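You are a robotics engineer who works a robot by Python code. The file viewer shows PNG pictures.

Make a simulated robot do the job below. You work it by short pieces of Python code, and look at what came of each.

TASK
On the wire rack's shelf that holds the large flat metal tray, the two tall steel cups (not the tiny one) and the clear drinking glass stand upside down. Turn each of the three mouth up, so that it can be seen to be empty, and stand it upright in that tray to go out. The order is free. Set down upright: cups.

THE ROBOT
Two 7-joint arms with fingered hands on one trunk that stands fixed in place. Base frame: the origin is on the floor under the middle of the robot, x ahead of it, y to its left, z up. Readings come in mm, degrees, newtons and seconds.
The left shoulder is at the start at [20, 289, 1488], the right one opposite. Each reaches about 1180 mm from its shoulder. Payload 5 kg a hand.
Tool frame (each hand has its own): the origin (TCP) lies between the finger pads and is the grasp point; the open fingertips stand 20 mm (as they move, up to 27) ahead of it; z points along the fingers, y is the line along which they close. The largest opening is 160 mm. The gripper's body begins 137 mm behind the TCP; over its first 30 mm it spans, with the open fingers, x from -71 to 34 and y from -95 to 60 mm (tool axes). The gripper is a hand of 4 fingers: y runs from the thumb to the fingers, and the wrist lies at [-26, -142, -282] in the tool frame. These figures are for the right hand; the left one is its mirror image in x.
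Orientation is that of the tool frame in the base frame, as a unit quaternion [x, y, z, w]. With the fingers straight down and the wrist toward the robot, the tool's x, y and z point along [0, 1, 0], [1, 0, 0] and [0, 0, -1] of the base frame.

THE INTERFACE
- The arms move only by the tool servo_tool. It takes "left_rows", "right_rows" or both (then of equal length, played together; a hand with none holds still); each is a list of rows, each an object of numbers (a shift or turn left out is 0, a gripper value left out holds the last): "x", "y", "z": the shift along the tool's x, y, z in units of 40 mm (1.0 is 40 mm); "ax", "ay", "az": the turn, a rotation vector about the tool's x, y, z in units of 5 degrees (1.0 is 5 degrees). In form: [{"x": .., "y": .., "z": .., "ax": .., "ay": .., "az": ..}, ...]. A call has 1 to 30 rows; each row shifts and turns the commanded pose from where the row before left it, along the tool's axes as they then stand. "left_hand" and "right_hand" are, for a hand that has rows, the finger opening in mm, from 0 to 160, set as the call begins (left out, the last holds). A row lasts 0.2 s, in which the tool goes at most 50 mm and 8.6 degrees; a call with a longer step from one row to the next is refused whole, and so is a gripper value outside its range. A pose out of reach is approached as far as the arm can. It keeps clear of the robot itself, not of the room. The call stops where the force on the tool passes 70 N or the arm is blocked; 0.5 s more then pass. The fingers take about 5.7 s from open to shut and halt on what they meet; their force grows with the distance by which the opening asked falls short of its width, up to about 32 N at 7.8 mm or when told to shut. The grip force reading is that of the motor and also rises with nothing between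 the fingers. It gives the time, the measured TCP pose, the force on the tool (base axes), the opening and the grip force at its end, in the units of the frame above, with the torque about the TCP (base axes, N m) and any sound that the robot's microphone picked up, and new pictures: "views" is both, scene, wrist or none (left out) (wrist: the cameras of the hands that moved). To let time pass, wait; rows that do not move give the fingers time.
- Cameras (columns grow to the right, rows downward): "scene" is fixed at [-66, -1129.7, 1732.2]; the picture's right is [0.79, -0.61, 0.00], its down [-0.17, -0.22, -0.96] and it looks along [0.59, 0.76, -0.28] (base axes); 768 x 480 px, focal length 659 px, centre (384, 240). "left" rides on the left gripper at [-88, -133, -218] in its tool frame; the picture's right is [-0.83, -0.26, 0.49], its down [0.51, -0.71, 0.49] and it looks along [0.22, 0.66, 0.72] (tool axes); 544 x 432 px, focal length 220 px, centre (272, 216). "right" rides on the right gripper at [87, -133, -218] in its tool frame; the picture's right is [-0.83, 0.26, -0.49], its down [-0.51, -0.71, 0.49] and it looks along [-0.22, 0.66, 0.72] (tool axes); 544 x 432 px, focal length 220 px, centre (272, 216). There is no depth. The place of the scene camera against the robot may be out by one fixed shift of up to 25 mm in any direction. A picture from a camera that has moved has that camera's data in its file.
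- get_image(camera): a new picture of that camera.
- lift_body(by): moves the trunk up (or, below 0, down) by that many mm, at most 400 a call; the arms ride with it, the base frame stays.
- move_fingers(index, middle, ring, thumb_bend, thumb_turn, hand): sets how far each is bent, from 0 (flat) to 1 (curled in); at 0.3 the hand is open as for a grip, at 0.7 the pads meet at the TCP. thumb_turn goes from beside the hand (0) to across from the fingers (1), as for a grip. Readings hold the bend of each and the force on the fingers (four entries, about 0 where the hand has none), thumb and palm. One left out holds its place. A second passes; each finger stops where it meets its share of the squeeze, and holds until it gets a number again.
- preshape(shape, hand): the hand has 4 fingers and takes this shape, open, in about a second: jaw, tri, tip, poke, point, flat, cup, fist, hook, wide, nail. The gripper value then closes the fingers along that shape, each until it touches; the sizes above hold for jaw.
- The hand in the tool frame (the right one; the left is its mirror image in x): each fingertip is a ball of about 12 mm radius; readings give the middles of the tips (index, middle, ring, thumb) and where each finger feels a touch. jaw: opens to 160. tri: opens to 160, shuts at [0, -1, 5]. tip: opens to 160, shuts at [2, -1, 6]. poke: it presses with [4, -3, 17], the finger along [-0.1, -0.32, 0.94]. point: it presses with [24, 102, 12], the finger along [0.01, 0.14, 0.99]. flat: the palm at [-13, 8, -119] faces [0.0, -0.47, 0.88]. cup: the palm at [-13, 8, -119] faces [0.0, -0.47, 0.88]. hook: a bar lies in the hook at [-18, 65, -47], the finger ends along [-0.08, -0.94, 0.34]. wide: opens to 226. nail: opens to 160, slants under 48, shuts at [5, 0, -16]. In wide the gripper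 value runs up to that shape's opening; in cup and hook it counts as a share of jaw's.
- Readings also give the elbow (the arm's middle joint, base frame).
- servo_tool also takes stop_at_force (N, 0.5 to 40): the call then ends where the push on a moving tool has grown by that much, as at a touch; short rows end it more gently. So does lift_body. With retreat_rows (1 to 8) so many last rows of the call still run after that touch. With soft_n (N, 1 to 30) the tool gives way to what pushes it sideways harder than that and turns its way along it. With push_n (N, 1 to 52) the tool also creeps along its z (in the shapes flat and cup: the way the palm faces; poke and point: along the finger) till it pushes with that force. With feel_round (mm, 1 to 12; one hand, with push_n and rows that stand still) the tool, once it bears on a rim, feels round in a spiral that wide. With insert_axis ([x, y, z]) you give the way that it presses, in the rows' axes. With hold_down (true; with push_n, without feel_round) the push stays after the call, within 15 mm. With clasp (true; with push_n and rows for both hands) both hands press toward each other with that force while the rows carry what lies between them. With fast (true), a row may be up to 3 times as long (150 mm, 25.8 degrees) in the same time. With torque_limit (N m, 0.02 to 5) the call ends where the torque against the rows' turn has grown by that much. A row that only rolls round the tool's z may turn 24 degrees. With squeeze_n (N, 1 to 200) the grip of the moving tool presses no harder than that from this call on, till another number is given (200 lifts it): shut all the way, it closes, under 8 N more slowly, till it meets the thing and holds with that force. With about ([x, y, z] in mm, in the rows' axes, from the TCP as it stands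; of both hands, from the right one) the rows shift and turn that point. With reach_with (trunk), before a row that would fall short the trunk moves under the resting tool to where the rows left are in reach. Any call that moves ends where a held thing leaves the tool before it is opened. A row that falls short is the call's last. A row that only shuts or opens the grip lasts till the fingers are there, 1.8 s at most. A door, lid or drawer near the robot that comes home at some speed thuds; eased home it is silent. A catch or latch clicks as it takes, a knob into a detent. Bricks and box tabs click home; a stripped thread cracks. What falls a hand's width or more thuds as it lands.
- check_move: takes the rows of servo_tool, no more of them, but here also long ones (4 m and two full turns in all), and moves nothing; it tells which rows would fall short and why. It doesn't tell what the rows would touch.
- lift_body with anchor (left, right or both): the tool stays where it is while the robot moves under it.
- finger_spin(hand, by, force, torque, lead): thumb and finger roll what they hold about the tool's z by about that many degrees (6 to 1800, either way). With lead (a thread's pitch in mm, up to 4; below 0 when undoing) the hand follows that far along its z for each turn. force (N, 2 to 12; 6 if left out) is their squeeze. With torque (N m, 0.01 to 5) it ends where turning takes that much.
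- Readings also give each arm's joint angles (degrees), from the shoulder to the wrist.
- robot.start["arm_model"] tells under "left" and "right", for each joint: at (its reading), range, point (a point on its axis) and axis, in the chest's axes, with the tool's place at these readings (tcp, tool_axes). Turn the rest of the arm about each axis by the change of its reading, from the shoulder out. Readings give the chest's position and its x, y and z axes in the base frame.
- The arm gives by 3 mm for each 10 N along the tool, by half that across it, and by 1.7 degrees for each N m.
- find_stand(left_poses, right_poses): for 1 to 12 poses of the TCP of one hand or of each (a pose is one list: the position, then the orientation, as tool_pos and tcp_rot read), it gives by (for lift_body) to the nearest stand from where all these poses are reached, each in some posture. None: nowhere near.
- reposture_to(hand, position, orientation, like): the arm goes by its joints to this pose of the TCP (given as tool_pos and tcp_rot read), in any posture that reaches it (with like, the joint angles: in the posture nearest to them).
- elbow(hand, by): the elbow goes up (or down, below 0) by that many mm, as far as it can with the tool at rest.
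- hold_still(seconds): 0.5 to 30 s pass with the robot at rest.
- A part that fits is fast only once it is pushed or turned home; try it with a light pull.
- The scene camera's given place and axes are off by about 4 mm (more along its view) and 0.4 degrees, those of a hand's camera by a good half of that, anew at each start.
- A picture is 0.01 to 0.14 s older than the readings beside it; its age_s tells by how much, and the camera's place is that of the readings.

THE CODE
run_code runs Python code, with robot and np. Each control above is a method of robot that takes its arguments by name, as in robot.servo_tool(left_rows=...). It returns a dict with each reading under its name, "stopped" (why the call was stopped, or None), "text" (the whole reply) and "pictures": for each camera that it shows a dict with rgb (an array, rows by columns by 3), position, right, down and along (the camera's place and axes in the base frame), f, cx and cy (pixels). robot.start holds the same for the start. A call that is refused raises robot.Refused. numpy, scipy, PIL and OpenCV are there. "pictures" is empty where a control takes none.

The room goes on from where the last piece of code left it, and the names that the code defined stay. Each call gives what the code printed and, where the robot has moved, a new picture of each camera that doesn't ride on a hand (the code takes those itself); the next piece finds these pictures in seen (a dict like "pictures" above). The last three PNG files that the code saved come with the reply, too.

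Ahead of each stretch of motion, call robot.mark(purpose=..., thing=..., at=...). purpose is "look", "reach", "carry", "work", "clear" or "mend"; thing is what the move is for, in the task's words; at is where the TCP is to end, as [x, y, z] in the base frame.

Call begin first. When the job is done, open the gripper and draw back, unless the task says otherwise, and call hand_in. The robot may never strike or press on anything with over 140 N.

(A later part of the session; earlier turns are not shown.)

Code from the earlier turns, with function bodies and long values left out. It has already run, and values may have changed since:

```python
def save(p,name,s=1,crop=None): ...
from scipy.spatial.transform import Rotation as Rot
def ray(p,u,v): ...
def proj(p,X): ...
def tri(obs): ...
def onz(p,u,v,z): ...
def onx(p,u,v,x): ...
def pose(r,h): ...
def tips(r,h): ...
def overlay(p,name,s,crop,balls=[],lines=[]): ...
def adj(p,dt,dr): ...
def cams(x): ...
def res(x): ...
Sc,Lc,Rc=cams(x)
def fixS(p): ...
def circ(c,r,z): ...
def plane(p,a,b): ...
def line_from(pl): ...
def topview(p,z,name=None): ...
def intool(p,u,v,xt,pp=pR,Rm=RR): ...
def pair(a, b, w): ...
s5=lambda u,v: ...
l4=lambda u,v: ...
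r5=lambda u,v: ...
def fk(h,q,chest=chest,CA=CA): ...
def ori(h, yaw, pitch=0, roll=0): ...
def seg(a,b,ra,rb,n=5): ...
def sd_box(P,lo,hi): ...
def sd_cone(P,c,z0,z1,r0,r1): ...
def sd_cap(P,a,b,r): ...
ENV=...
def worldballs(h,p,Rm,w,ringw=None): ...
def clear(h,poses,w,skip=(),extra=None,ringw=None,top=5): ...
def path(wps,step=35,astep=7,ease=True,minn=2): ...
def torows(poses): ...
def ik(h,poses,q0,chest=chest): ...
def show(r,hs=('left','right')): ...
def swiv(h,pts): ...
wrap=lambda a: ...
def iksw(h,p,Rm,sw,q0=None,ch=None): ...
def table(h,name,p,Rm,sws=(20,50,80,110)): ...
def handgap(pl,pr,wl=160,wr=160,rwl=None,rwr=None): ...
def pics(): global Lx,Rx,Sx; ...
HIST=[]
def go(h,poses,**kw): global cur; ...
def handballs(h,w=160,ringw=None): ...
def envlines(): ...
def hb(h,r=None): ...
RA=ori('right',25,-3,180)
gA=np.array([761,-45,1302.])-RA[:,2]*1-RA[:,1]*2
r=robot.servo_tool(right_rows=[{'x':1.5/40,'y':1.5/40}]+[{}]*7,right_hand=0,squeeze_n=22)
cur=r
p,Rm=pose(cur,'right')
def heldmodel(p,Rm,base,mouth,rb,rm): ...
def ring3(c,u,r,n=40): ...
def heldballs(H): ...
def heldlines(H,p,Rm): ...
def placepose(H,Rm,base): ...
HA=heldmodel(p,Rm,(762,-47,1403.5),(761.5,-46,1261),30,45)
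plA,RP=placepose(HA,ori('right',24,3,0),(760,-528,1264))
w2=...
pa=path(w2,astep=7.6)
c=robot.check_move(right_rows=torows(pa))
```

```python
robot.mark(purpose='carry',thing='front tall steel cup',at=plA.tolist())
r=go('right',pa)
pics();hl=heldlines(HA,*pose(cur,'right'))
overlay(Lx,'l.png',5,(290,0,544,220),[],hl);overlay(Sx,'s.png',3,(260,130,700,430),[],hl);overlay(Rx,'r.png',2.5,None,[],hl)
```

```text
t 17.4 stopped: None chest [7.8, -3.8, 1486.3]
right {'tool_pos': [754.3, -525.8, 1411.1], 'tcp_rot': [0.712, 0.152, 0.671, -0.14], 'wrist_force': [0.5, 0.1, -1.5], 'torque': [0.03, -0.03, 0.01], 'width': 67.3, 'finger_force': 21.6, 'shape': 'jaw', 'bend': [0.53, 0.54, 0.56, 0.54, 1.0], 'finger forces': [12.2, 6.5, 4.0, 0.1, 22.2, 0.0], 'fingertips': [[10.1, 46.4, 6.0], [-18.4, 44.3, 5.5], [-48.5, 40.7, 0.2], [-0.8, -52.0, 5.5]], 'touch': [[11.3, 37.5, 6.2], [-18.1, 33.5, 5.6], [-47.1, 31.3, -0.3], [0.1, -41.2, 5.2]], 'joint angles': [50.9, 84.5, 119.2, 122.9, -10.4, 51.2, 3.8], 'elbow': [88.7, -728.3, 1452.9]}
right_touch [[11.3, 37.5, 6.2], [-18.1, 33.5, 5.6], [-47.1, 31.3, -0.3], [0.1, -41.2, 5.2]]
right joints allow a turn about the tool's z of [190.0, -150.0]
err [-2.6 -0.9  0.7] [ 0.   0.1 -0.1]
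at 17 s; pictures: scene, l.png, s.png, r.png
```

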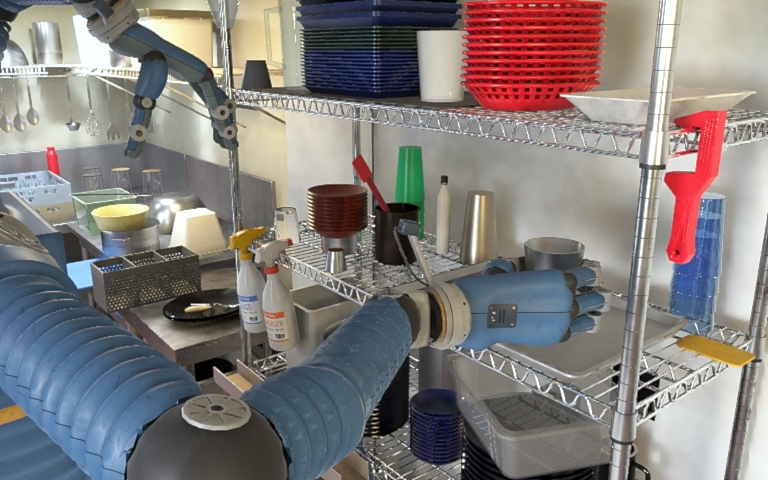

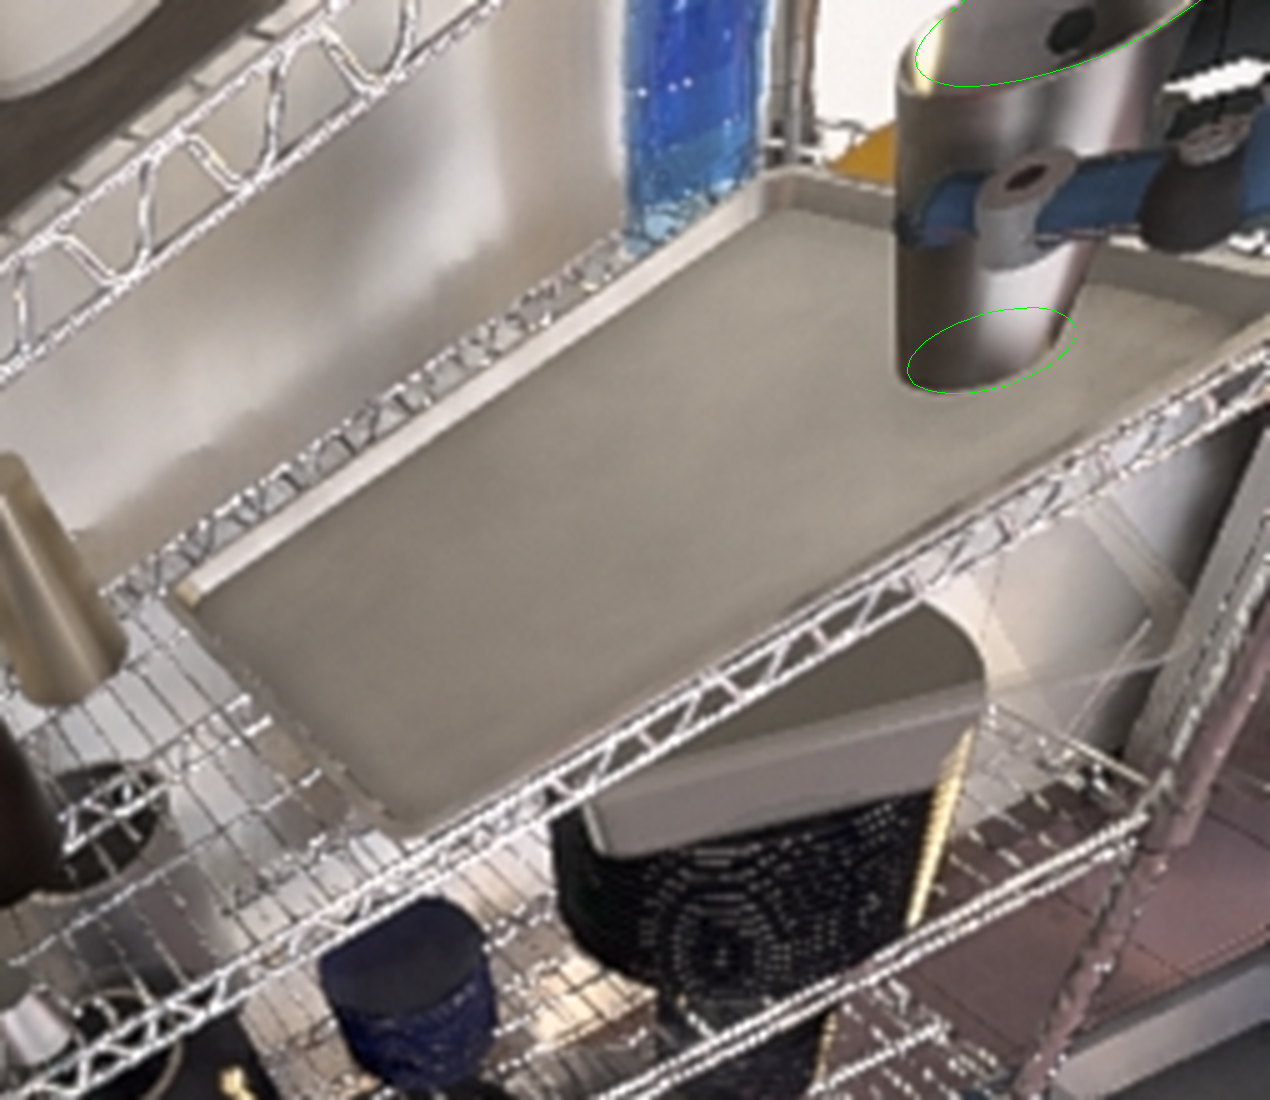

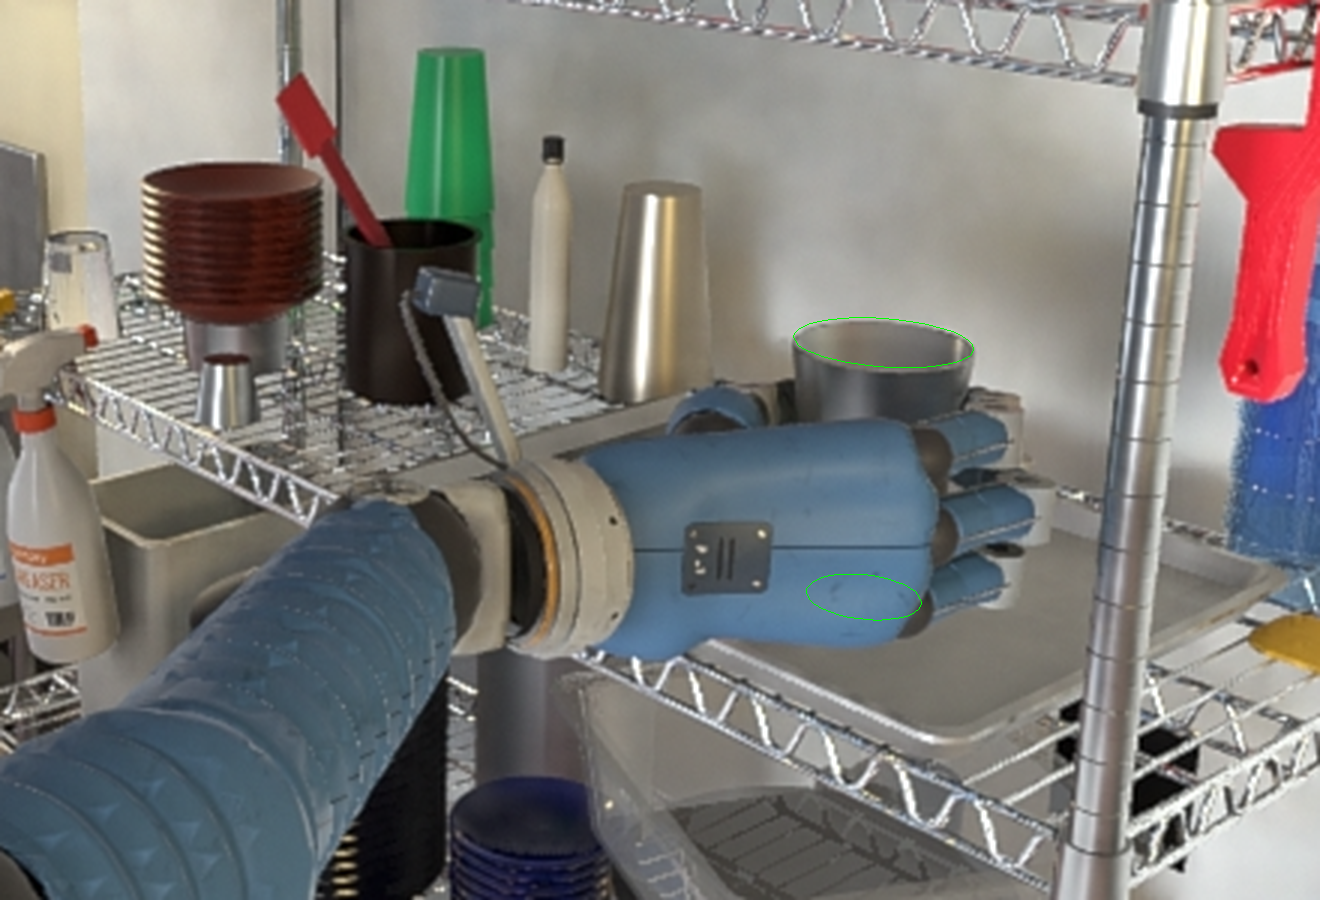

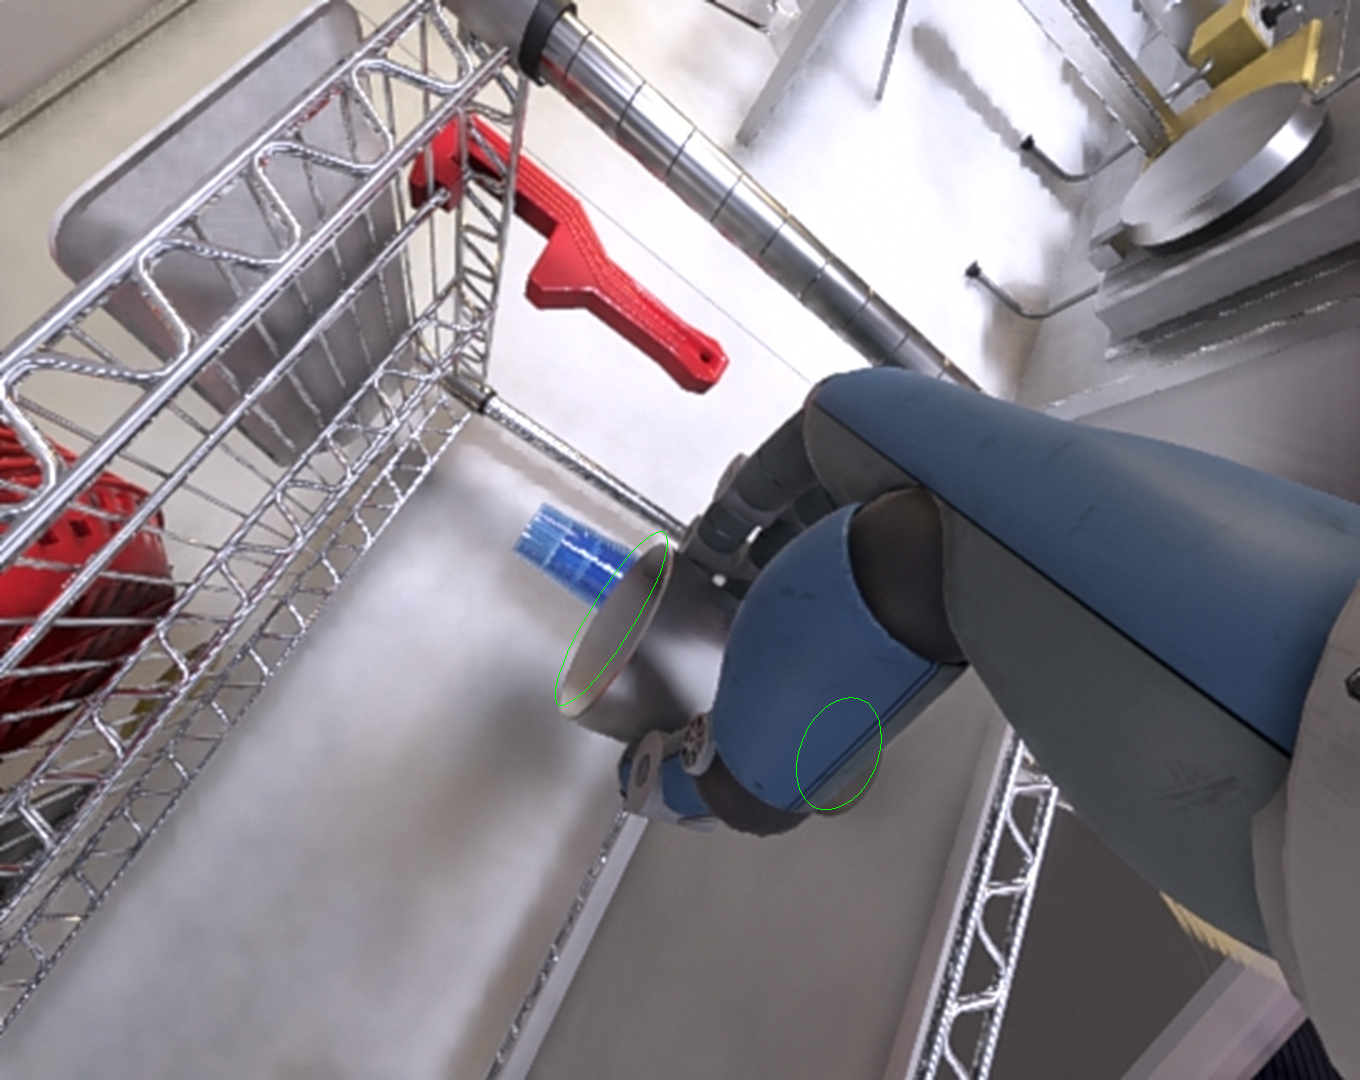

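```python
p,Rm=pose(cur,'right')
pa=[(p,Rm)]+[(np.array([plA[0]-2,plA[1],plA[2]+dz]),RP) for dz in [35,22,12,7,4,2,0,-2,-4,-6,-8]]
r=go('right',pa,stop_at_force=3)
pics();hl=heldlines(HA,*pose(cur,'right'))
overlay(Lx,'l.png',8,(420,0,544,130),[],hl);overlay(Sx,'s.png',5,(420,220,680,420),[],hl);overlay(Rx,'r.png',4,(180,150,480,400),[],hl)
```

```text
t 19.9 stopped: stopped in row 6 (right hand): the force on the tool changed by as much as was asked; the commanded pose now lies on the row's line, as far along as the tool got chest [8.0, -3.3, 1488.3]
right {'tool_pos': [759.6, -529.1, 1375.5], 'tcp_rot': [0.712, 0.152, 0.671, -0.14], 'wrist_force': [-0.5, -0.7, -0.5], 'torque': [0.01, 0.03, 0.01], 'width': 67.2, 'finger_force': 22.2, 'shape': 'jaw', 'bend': [0.53, 0.55, 0.56, 0.53, 1.0], 'finger forces': [12.7, 6.0, 2.8, 0.0, 21.4, 0.1], 'fingertips': [[10.1, 46.4, 6.0], [-19.1, 43.3, 6.6], [-48.3, 39.5, 0.4], [0.5, -52.2, 4.8]], 'touch': [[10.9, 36.9, 5.7], [-18.3, 34.4, 5.8], [-47.5, 30.6, -0.8], [2.2, -41.4, 5.7]], 'joint angles': [44.0, 82.8, 122.1, 120.8, -16.0, 50.6, 7.4], 'elbow': [91.7, -729.7, 1441.2]}
right_touch [[10.9, 36.9, 5.7], [-18.3, 34.4, 5.8], [-47.5, 30.6, -0.8], [2.2, -41.4, 5.7]]
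right joints allow a turn about the tool's z of [190.0, -160.0]
stopped in row 6 (right hand) the force on the tool changed by as much as was asked; the commanded pose now lies on the row's line, as far along as the tool got
err [ 1.7 -0.2 18.1] [ 0.   0.1 -0.1]
at 20 s; pictures: scene, l.png, s.png, r.png
```

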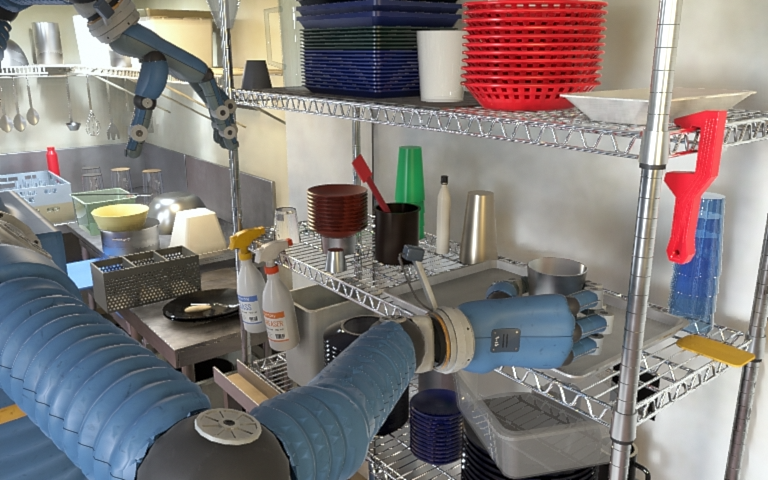

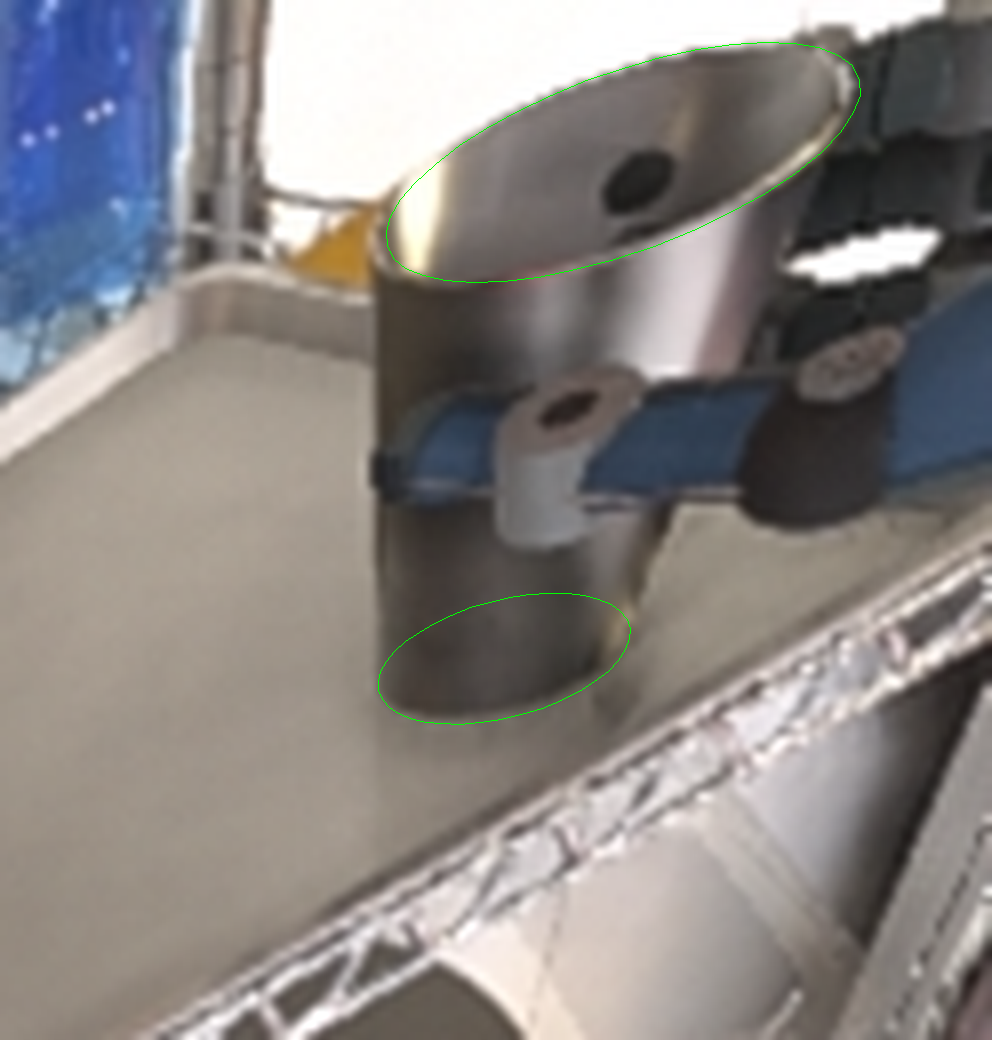

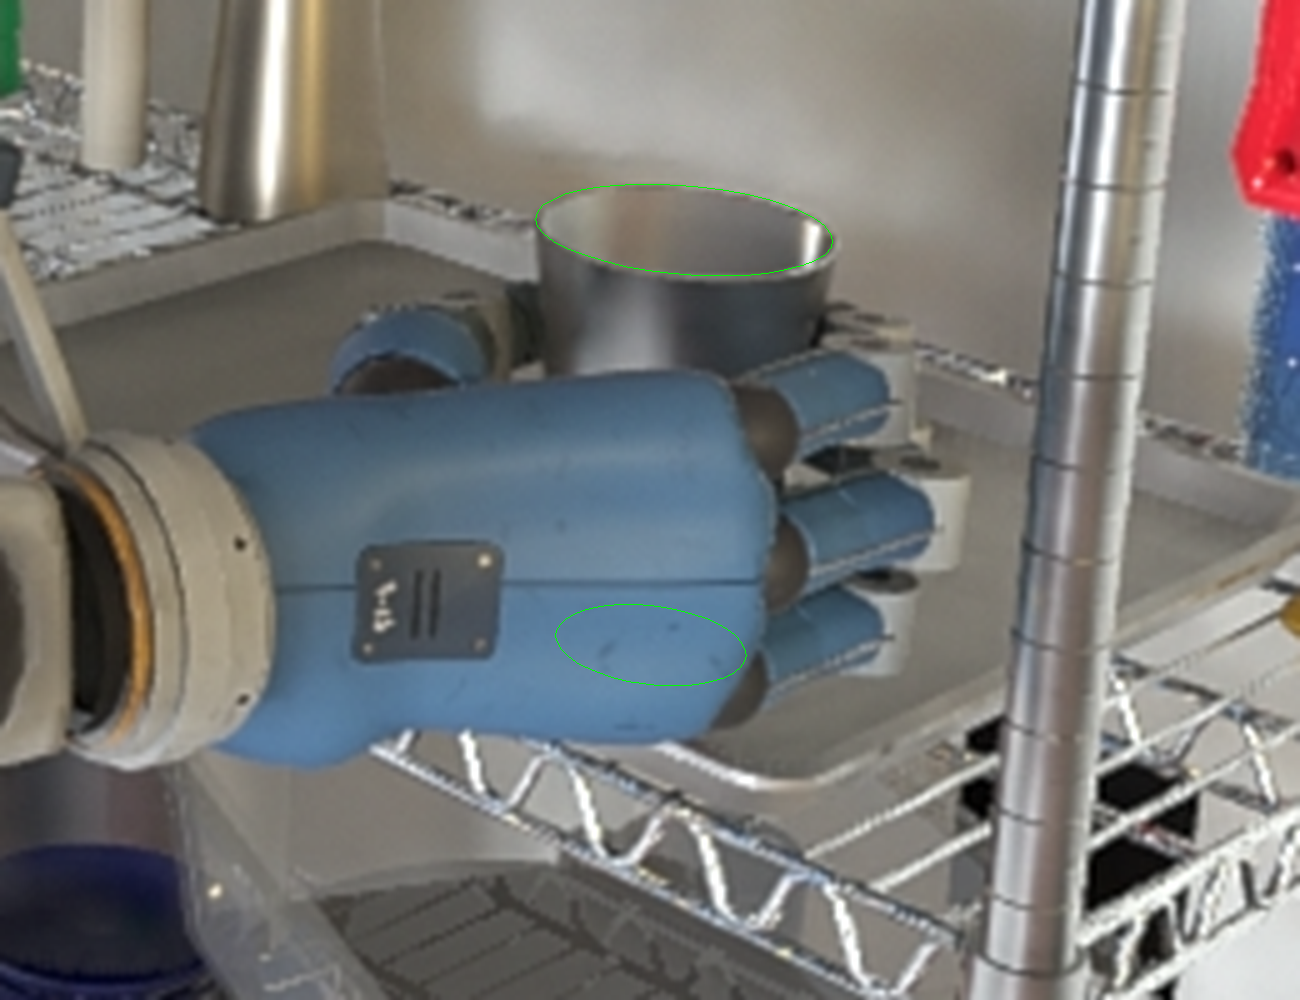

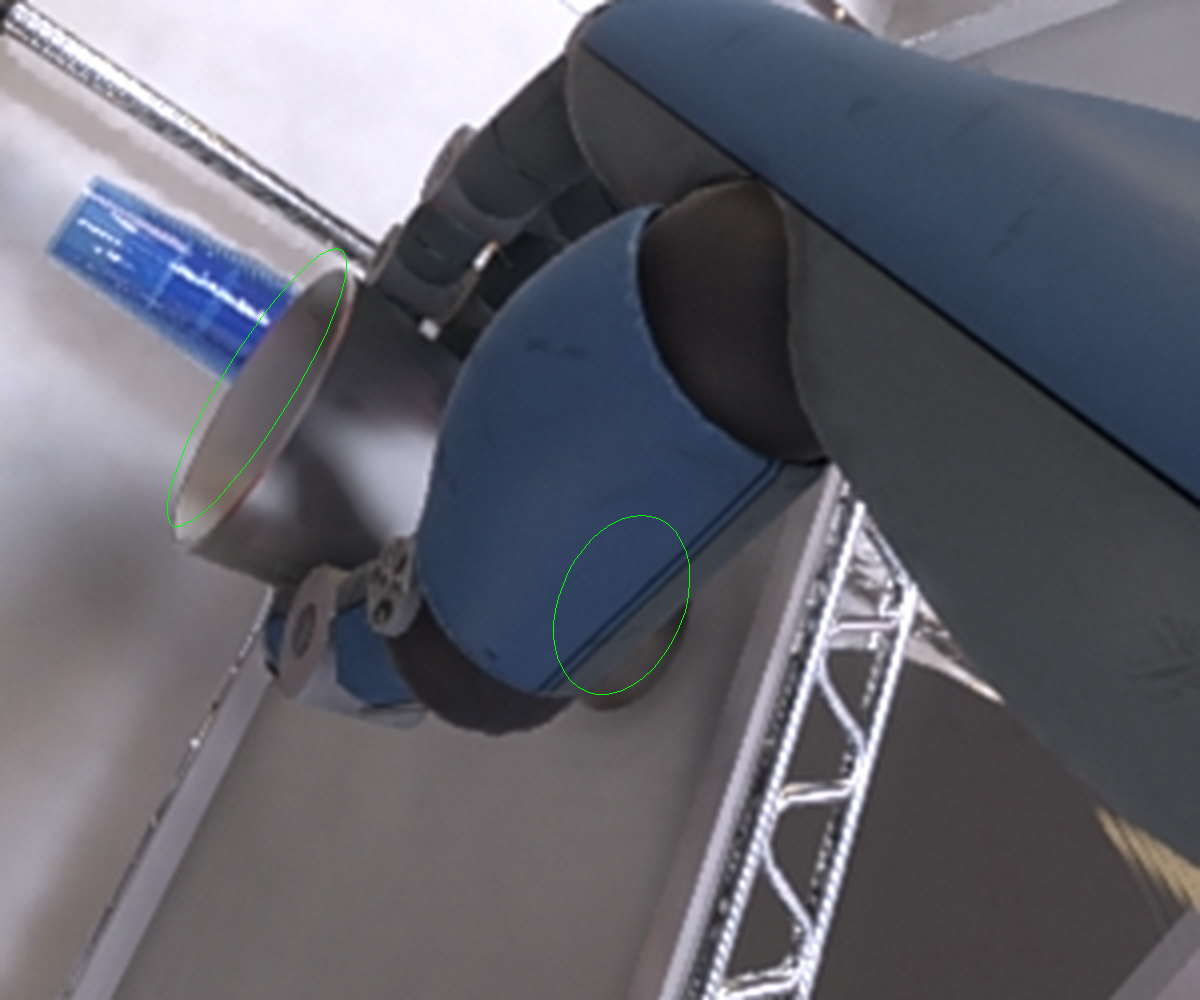

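```python
r=robot.hold_still(seconds=0.5);cur=r;show(r,('right',))
print(tri([(Sx,420+380/5,220+238/5),(HIST[3][2],290+200/5,607/5),(Rc,130+725/6,30+697/6)]))
print(tri([(Sc,380+1185/4,140+742/4),(Lx,420+205/8,335/8)]))
for z in [1264,1272]: print(onz(Rx,180+715/4,150+720/4,z),onz(Rx,180+660/4,150+980/4,z))
```

```text
t 20.4 stopped: None chest [7.7, -3.2, 1488.3]
right {'tool_pos': [759.3, -528.4, 1374.9], 'tcp_rot': [0.712, 0.152, 0.671, -0.14], 'wrist_force': [-0.3, -0.4, -0.6], 'mean force': [-0.32, -0.55, -0.87], 'torque': [-0.01, -0.03, 0.0], 'width': 67.2, 'finger_force': 21.9, 'shape': 'jaw', 'bend': [0.53, 0.55, 0.56, 0.53, 1.0], 'finger forces': [12.6, 6.0, 2.8, 0.0, 21.3, 0.0], 'fingertips': [[10.1, 46.4, 6.0], [-19.1, 43.3, 6.6], [-48.3, 39.5, 0.4], [0.5, -52.2, 4.8]], 'touch': [[10.7, 36.7, 6.5], [-18.4, 34.3, 6.7], [-46.7, 31.2, 0.2], [1.7, -41.3, 4.9]], 'joint angles': [44.1, 82.7, 122.1, 120.7, -16.1, 50.7, 7.3], 'elbow': [96.0, -729.7, 1440.9]}
left_mean force [0.0, 0.33, 0.17]
right_mean force [-0.32, -0.55, -0.87]
right_touch [[10.7, 36.7, 6.5], [-18.4, 34.3, 6.7], [-46.7, 31.2, 0.2], [1.7, -41.3, 4.9]]
(array([ 995.7, -192.5, 1272.7]), [array([-0.3,  0.6]), array([ 0.1, -0.4]), array([-0.2, -0.3])])
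(array([ 994.3, -612.6, 1278.2]), [array([-0.6,  1. ]), array([-0. , -0.7])])
[ 716.5 -507.4 1264. ] [ 707.  -445.9 1264. ]
[ 708.6 -506.8 1272. ] [ 699.5 -447.7 1272. ]
at 20 s; pictures: scene
```

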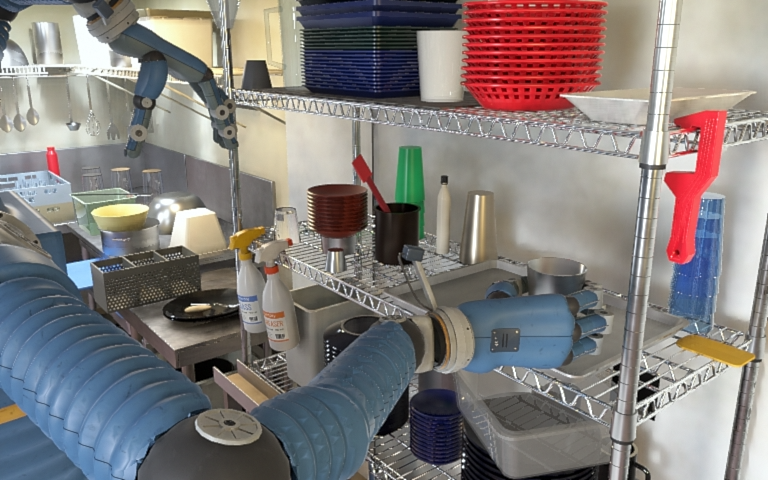

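```python
ENV['A']=(sd_cone,(762,-528),1272,1415,30,45);ENV['floor']=(sd_box,(700,-620,1260),(1010,-180,1272))
p,Rm=pose(cur,'right')
RB=ori('right',52,9,0);gB=np.array([1036,-100.5,1355.])-RB[:,2]*2
preB=gB-RB[:,2]*105+[0,0,10]
def planB(p,Rm):
    return [(p,Rm),(p-Rm[:,2]*75+[0,0,6],Rm,1.3),(np.array([648,-520,1388]),ori('right',27,4,0)),(np.array([660,-375,1392]),ori('right',34,6,0)),(np.array([790,-275,1390]),ori('right',44,8,0)),(preB,RB)]
pa=path(planB(p,Rm),step=40);print(len(pa),clear('right',pa,104),clear('right',pa[4:],104))
print(clear('right',path([(preB,RB),(gB,RB)]),100))
print(robot.check_move(right_rows=torows(pa+[(gB,RB)]))['text'])
def armclear(h,poses,q0,skip=()):
    best={}
    for i,(q,e,err) in enumerate(ik(h,poses,q0)):
        pts=fk(h,q)[2];b=np.array(seg(pts[3],pts[5],75,58,12))
        for k,(f,*a) in ENV.items():
            if k in skip: continue
            d=(f(b[:,:3],*a)-b[:,3]).min()
            if k not in best or d<best[k][0]: best[k]=(round(float(d),1),i)
    return sorted([(v[0],k,v[1]) for k,v in best.items()])[:4],q,e
print(armclear('right',pa+[(gB,RB)],cur['right_joint angles']))
HB=heldmodel(gB,RB,(1036,-100.5,1422),(1036,-100.5,1261),30,45)
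for yaw in [0,10,20]:
    plB,RPB=placepose(HB,ori('right',yaw,-9,180),(756,-385,1272));print(yaw,plB,clear('right',[(plB,RPB)],100))
```

```text
19 [(4.9, 'A', 'thumb', 1), (13.2, 'postR', 'ring', 2), (21.5, 'rimF', 'ring', 0), (21.5, 'rimR', 'ring', 0), (31.3, 'rimB', 'ring', 18)] [(19.0, 'A', 'idx', 2), (31.3, 'rimB', 'ring', 14), (37.9, 'rimF', 'ring', 0), (39.8, 'rimR', 'ring', 0), (46.5, 'rimL', 'ring', 14)]
[(10.1, 'B', 'ring', 5), (12.0, 'rimB', 'ring', 5), (20.4, 'rimL', 'flange', 5), (22.4, 'bottle', 'thumb', 5), (23.7, 'wall', 'idx', 5)]
every row is in reach
right fingertips at the last pose, as now bent (base frame): [[1074.0, -122.0, 1365.0], [1069.0, -124.0, 1336.0], [1060.0, -131.0, 1309.0], [995.0, -64.0, 1356.0]]
([(28.8, 'rimF', 19), (37.8, 'rimL', 19), (43.3, 'floor', 19), (53.3, 'shelf', 19)], array([80. , 29.9, 91.9, 71. , -2.7, 26.5, -6.9]), array([ 417.6, -482.4, 1419.2]))
0 [ 754.  -385.  1338.7] [(6.3, 'rimF', 'idx', 0), (26.1, 'floor', 'idx', 0), (29.0, 'A', 'thumb', 0), (34.5, 'shelf', 'idx', 0), (114.7, 'rimL', 'mid', 0)]
10 [ 754.1 -385.3 1338.7] [(9.8, 'rimF', 'idx', 0), (28.2, 'A', 'thumb', 0), (28.5, 'floor', 'idx', 0), (36.8, 'shelf', 'idx', 0), (112.1, 'rimR', 'cam', 0)]
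20 [ 754.1 -385.7 1338.7] [(10.7, 'rimF', 'idx', 0), (24.0, 'A', 'thumb', 0), (30.6, 'floor', 'idx', 0), (38.9, 'shelf', 'idx', 0), (74.9, 'rimR', 'cam', 0)]
at 20 s; pictures: scene
```

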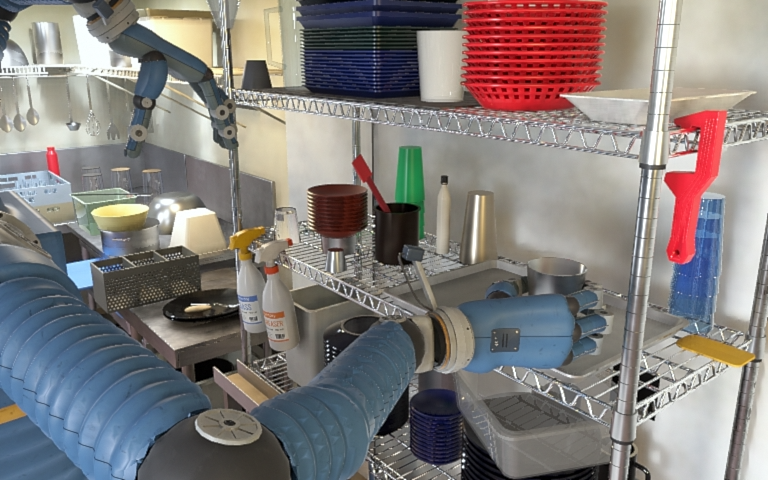

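```python
p,Rm=pose(cur,'right')
robot.mark(purpose='clear',thing='front tall steel cup',at=(p-np.array([.985,.174,0])*85).tolist())
r=robot.servo_tool(right_rows=torows([(p,Rm),(p-[0,0,1.2],Rm)])+[{}]*5,right_hand=104);cur=r;show(r,('right',))
pics();hl=heldlines(HA,*pose(cur,'right'))
overlay(Lx,'l.png',6,(420,0,544,130),[],hl);overlay(Sx,'s.png',4,(420,220,680,420),[],hl);overlay(Rx,'r.png',3,(180,150,480,400),[],hl)
```

```text
t 21.8 stopped: None chest [7.7, -3.1, 1488.3]
right {'tool_pos': [760.8, -528.0, 1374.1], 'tcp_rot': [0.712, 0.152, 0.671, -0.14], 'wrist_force': [-0.2, -0.8, 0.4], 'mean force': [-0.03, 0.02, 0.13], 'torque': [-0.05, 0.01, -0.02], 'width': 106.7, 'finger_force': 0.0, 'shape': 'jaw', 'bend': [0.44, 0.44, 0.44, 0.43, 0.99], 'finger forces': [0.0, 0.0, 0.0, 0.0, 0.0, 0.0], 'fingertips': [[10.8, 64.1, 6.7], [-20.4, 64.1, 5.8], [-47.6, 64.9, 1.2], [0.3, -65.3, 4.7]], 'joint angles': [44.0, 82.7, 122.0, 120.7, -16.2, 50.6, 7.5], 'elbow': [96.0, -729.7, 1440.9]}
left_mean force [-0.1, -0.1, -0.07]
right_mean force [-0.03, 0.02, 0.13]
right joints allow a turn about the tool's z of [190.0, -160.0]
at 22 s; pictures: scene, l.png, s.png, r.png
```

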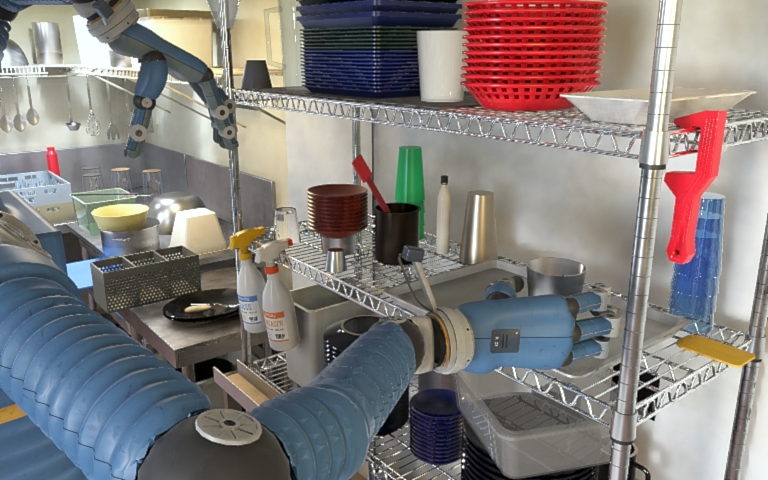

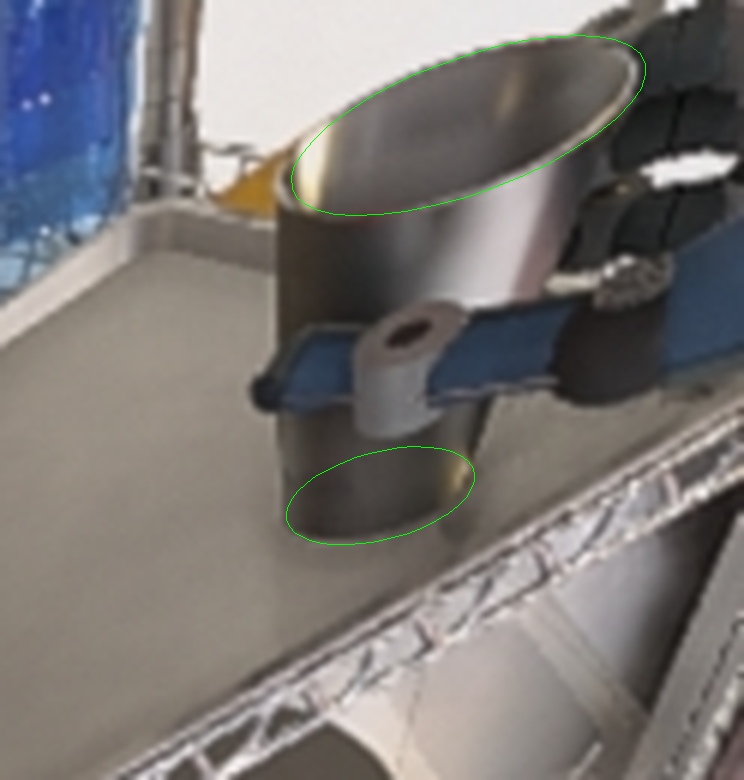

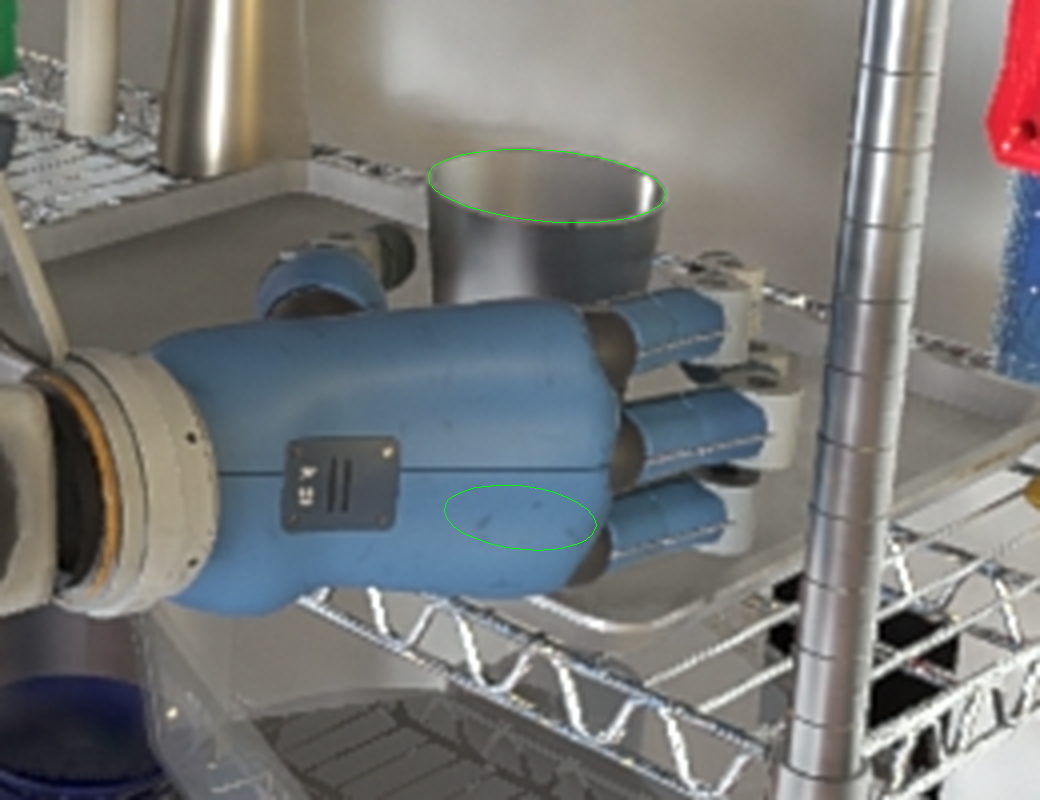

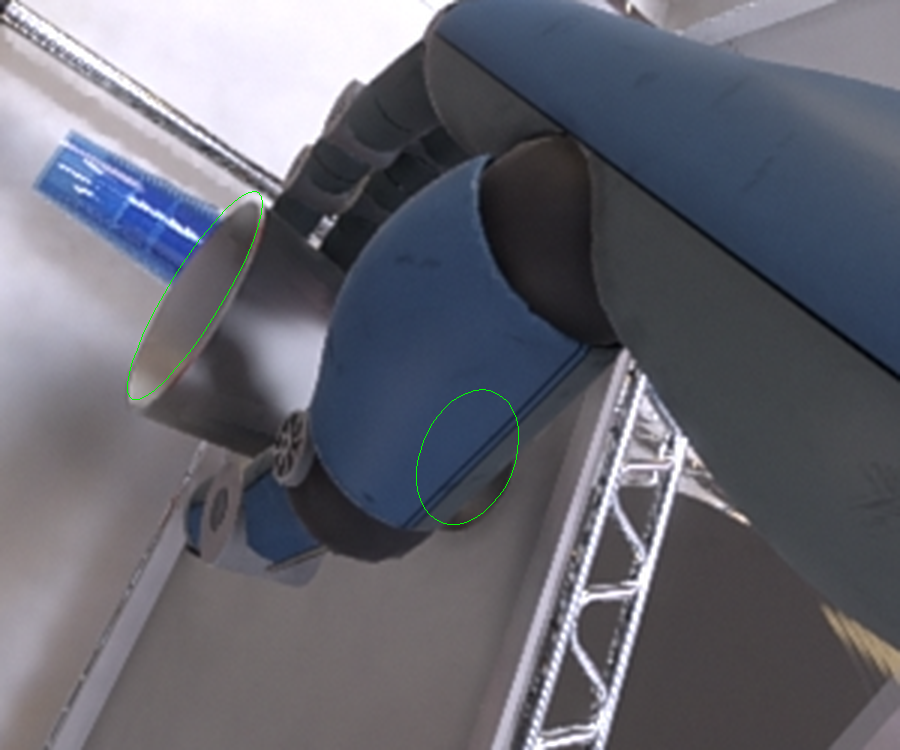

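```python
ENV['A']=(sd_cone,(762,-526),1272,1415,30,45)
p,Rm=pose(cur,'right')
w=[(p,Rm),(p-np.array([.978,.208,0])*75+[0,0,4],ori('right',17,3,0),1.4),(np.array([655,-500,1385]),ori('right',19,4,0)),(np.array([665,-375,1392]),ori('right',31,6,0)),(np.array([790,-275,1390]),ori('right',44,8,0)),(preB,RB)]
pa=path(w,step=40);c1=clear('right',pa,106);c2=clear('right',pa[4:],106);print(len(pa),c1,c2)
t=robot.check_move(right_rows=torows(pa))['text'];print(t)
if c1[0][0]>5 and c2[0][0]>15 and t.startswith('every'):
    robot.mark(purpose='reach',thing='back tall steel cup',at=gB.tolist())
    r=go('right',pa)
    pics();overlay(Lx,'l.png',4,(250,0,544,240),[],envlines());overlay(Sx,'s.png',3,(330,130,700,420),[],envlines());overlay(Rx,'r.png',4,(100,120,420,420),[],envlines())
```

```text
19 [(9.1, 'A', 'thumb', 0), (20.7, 'rimR', 'ring', 0), (20.8, 'rimF', 'ring', 0), (31.2, 'postR', 'ring', 2), (31.3, 'rimB', 'ring', 18)] [(19.1, 'A', 'idx', 2), (31.3, 'rimB', 'ring', 14), (31.8, 'rimF', 'ring', 0), (35.3, 'rimR', 'ring', 0), (46.9, 'rimL', 'ring', 14)]
every row is in reach
right fingertips at the last pose, as now bent (base frame): [[1024.0, -215.0, 1392.0], [1020.0, -220.0, 1362.0], [1016.0, -228.0, 1335.0], [919.0, -138.0, 1381.0]]
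t 26.6 stopped: None chest [10.5, -0.8, 1488.5]
right {'tool_pos': [968.8, -183.3, 1381.4], 'tcp_rot': [0.683, 0.335, 0.583, -0.284], 'wrist_force': [0.6, -0.1, 0.1], 'torque': [-0.03, -0.02, 0.11], 'width': 106.0, 'finger_force': 0.0, 'shape': 'jaw', 'bend': [0.44, 0.44, 0.44, 0.43, 0.99], 'finger forces': [0.1, 0.1, 0.0, 0.0, 0.0, 0.0], 'fingertips': [[10.2, 64.8, 6.5], [-20.4, 64.1, 5.8], [-47.6, 64.9, 1.2], [0.3, -65.3, 4.7]], 'joint angles': [68.0, 43.1, 112.0, 89.6, 8.5, 30.6, -30.2], 'elbow': [350.4, -571.2, 1370.7]}
right joints allow a turn about the tool's z of [130.0, -40.0]
err [-2.1  0.5 -0.3] [-0.2 -0.1  0.1]
at 27 s; pictures: scene, l.png, s.png, r.png
```

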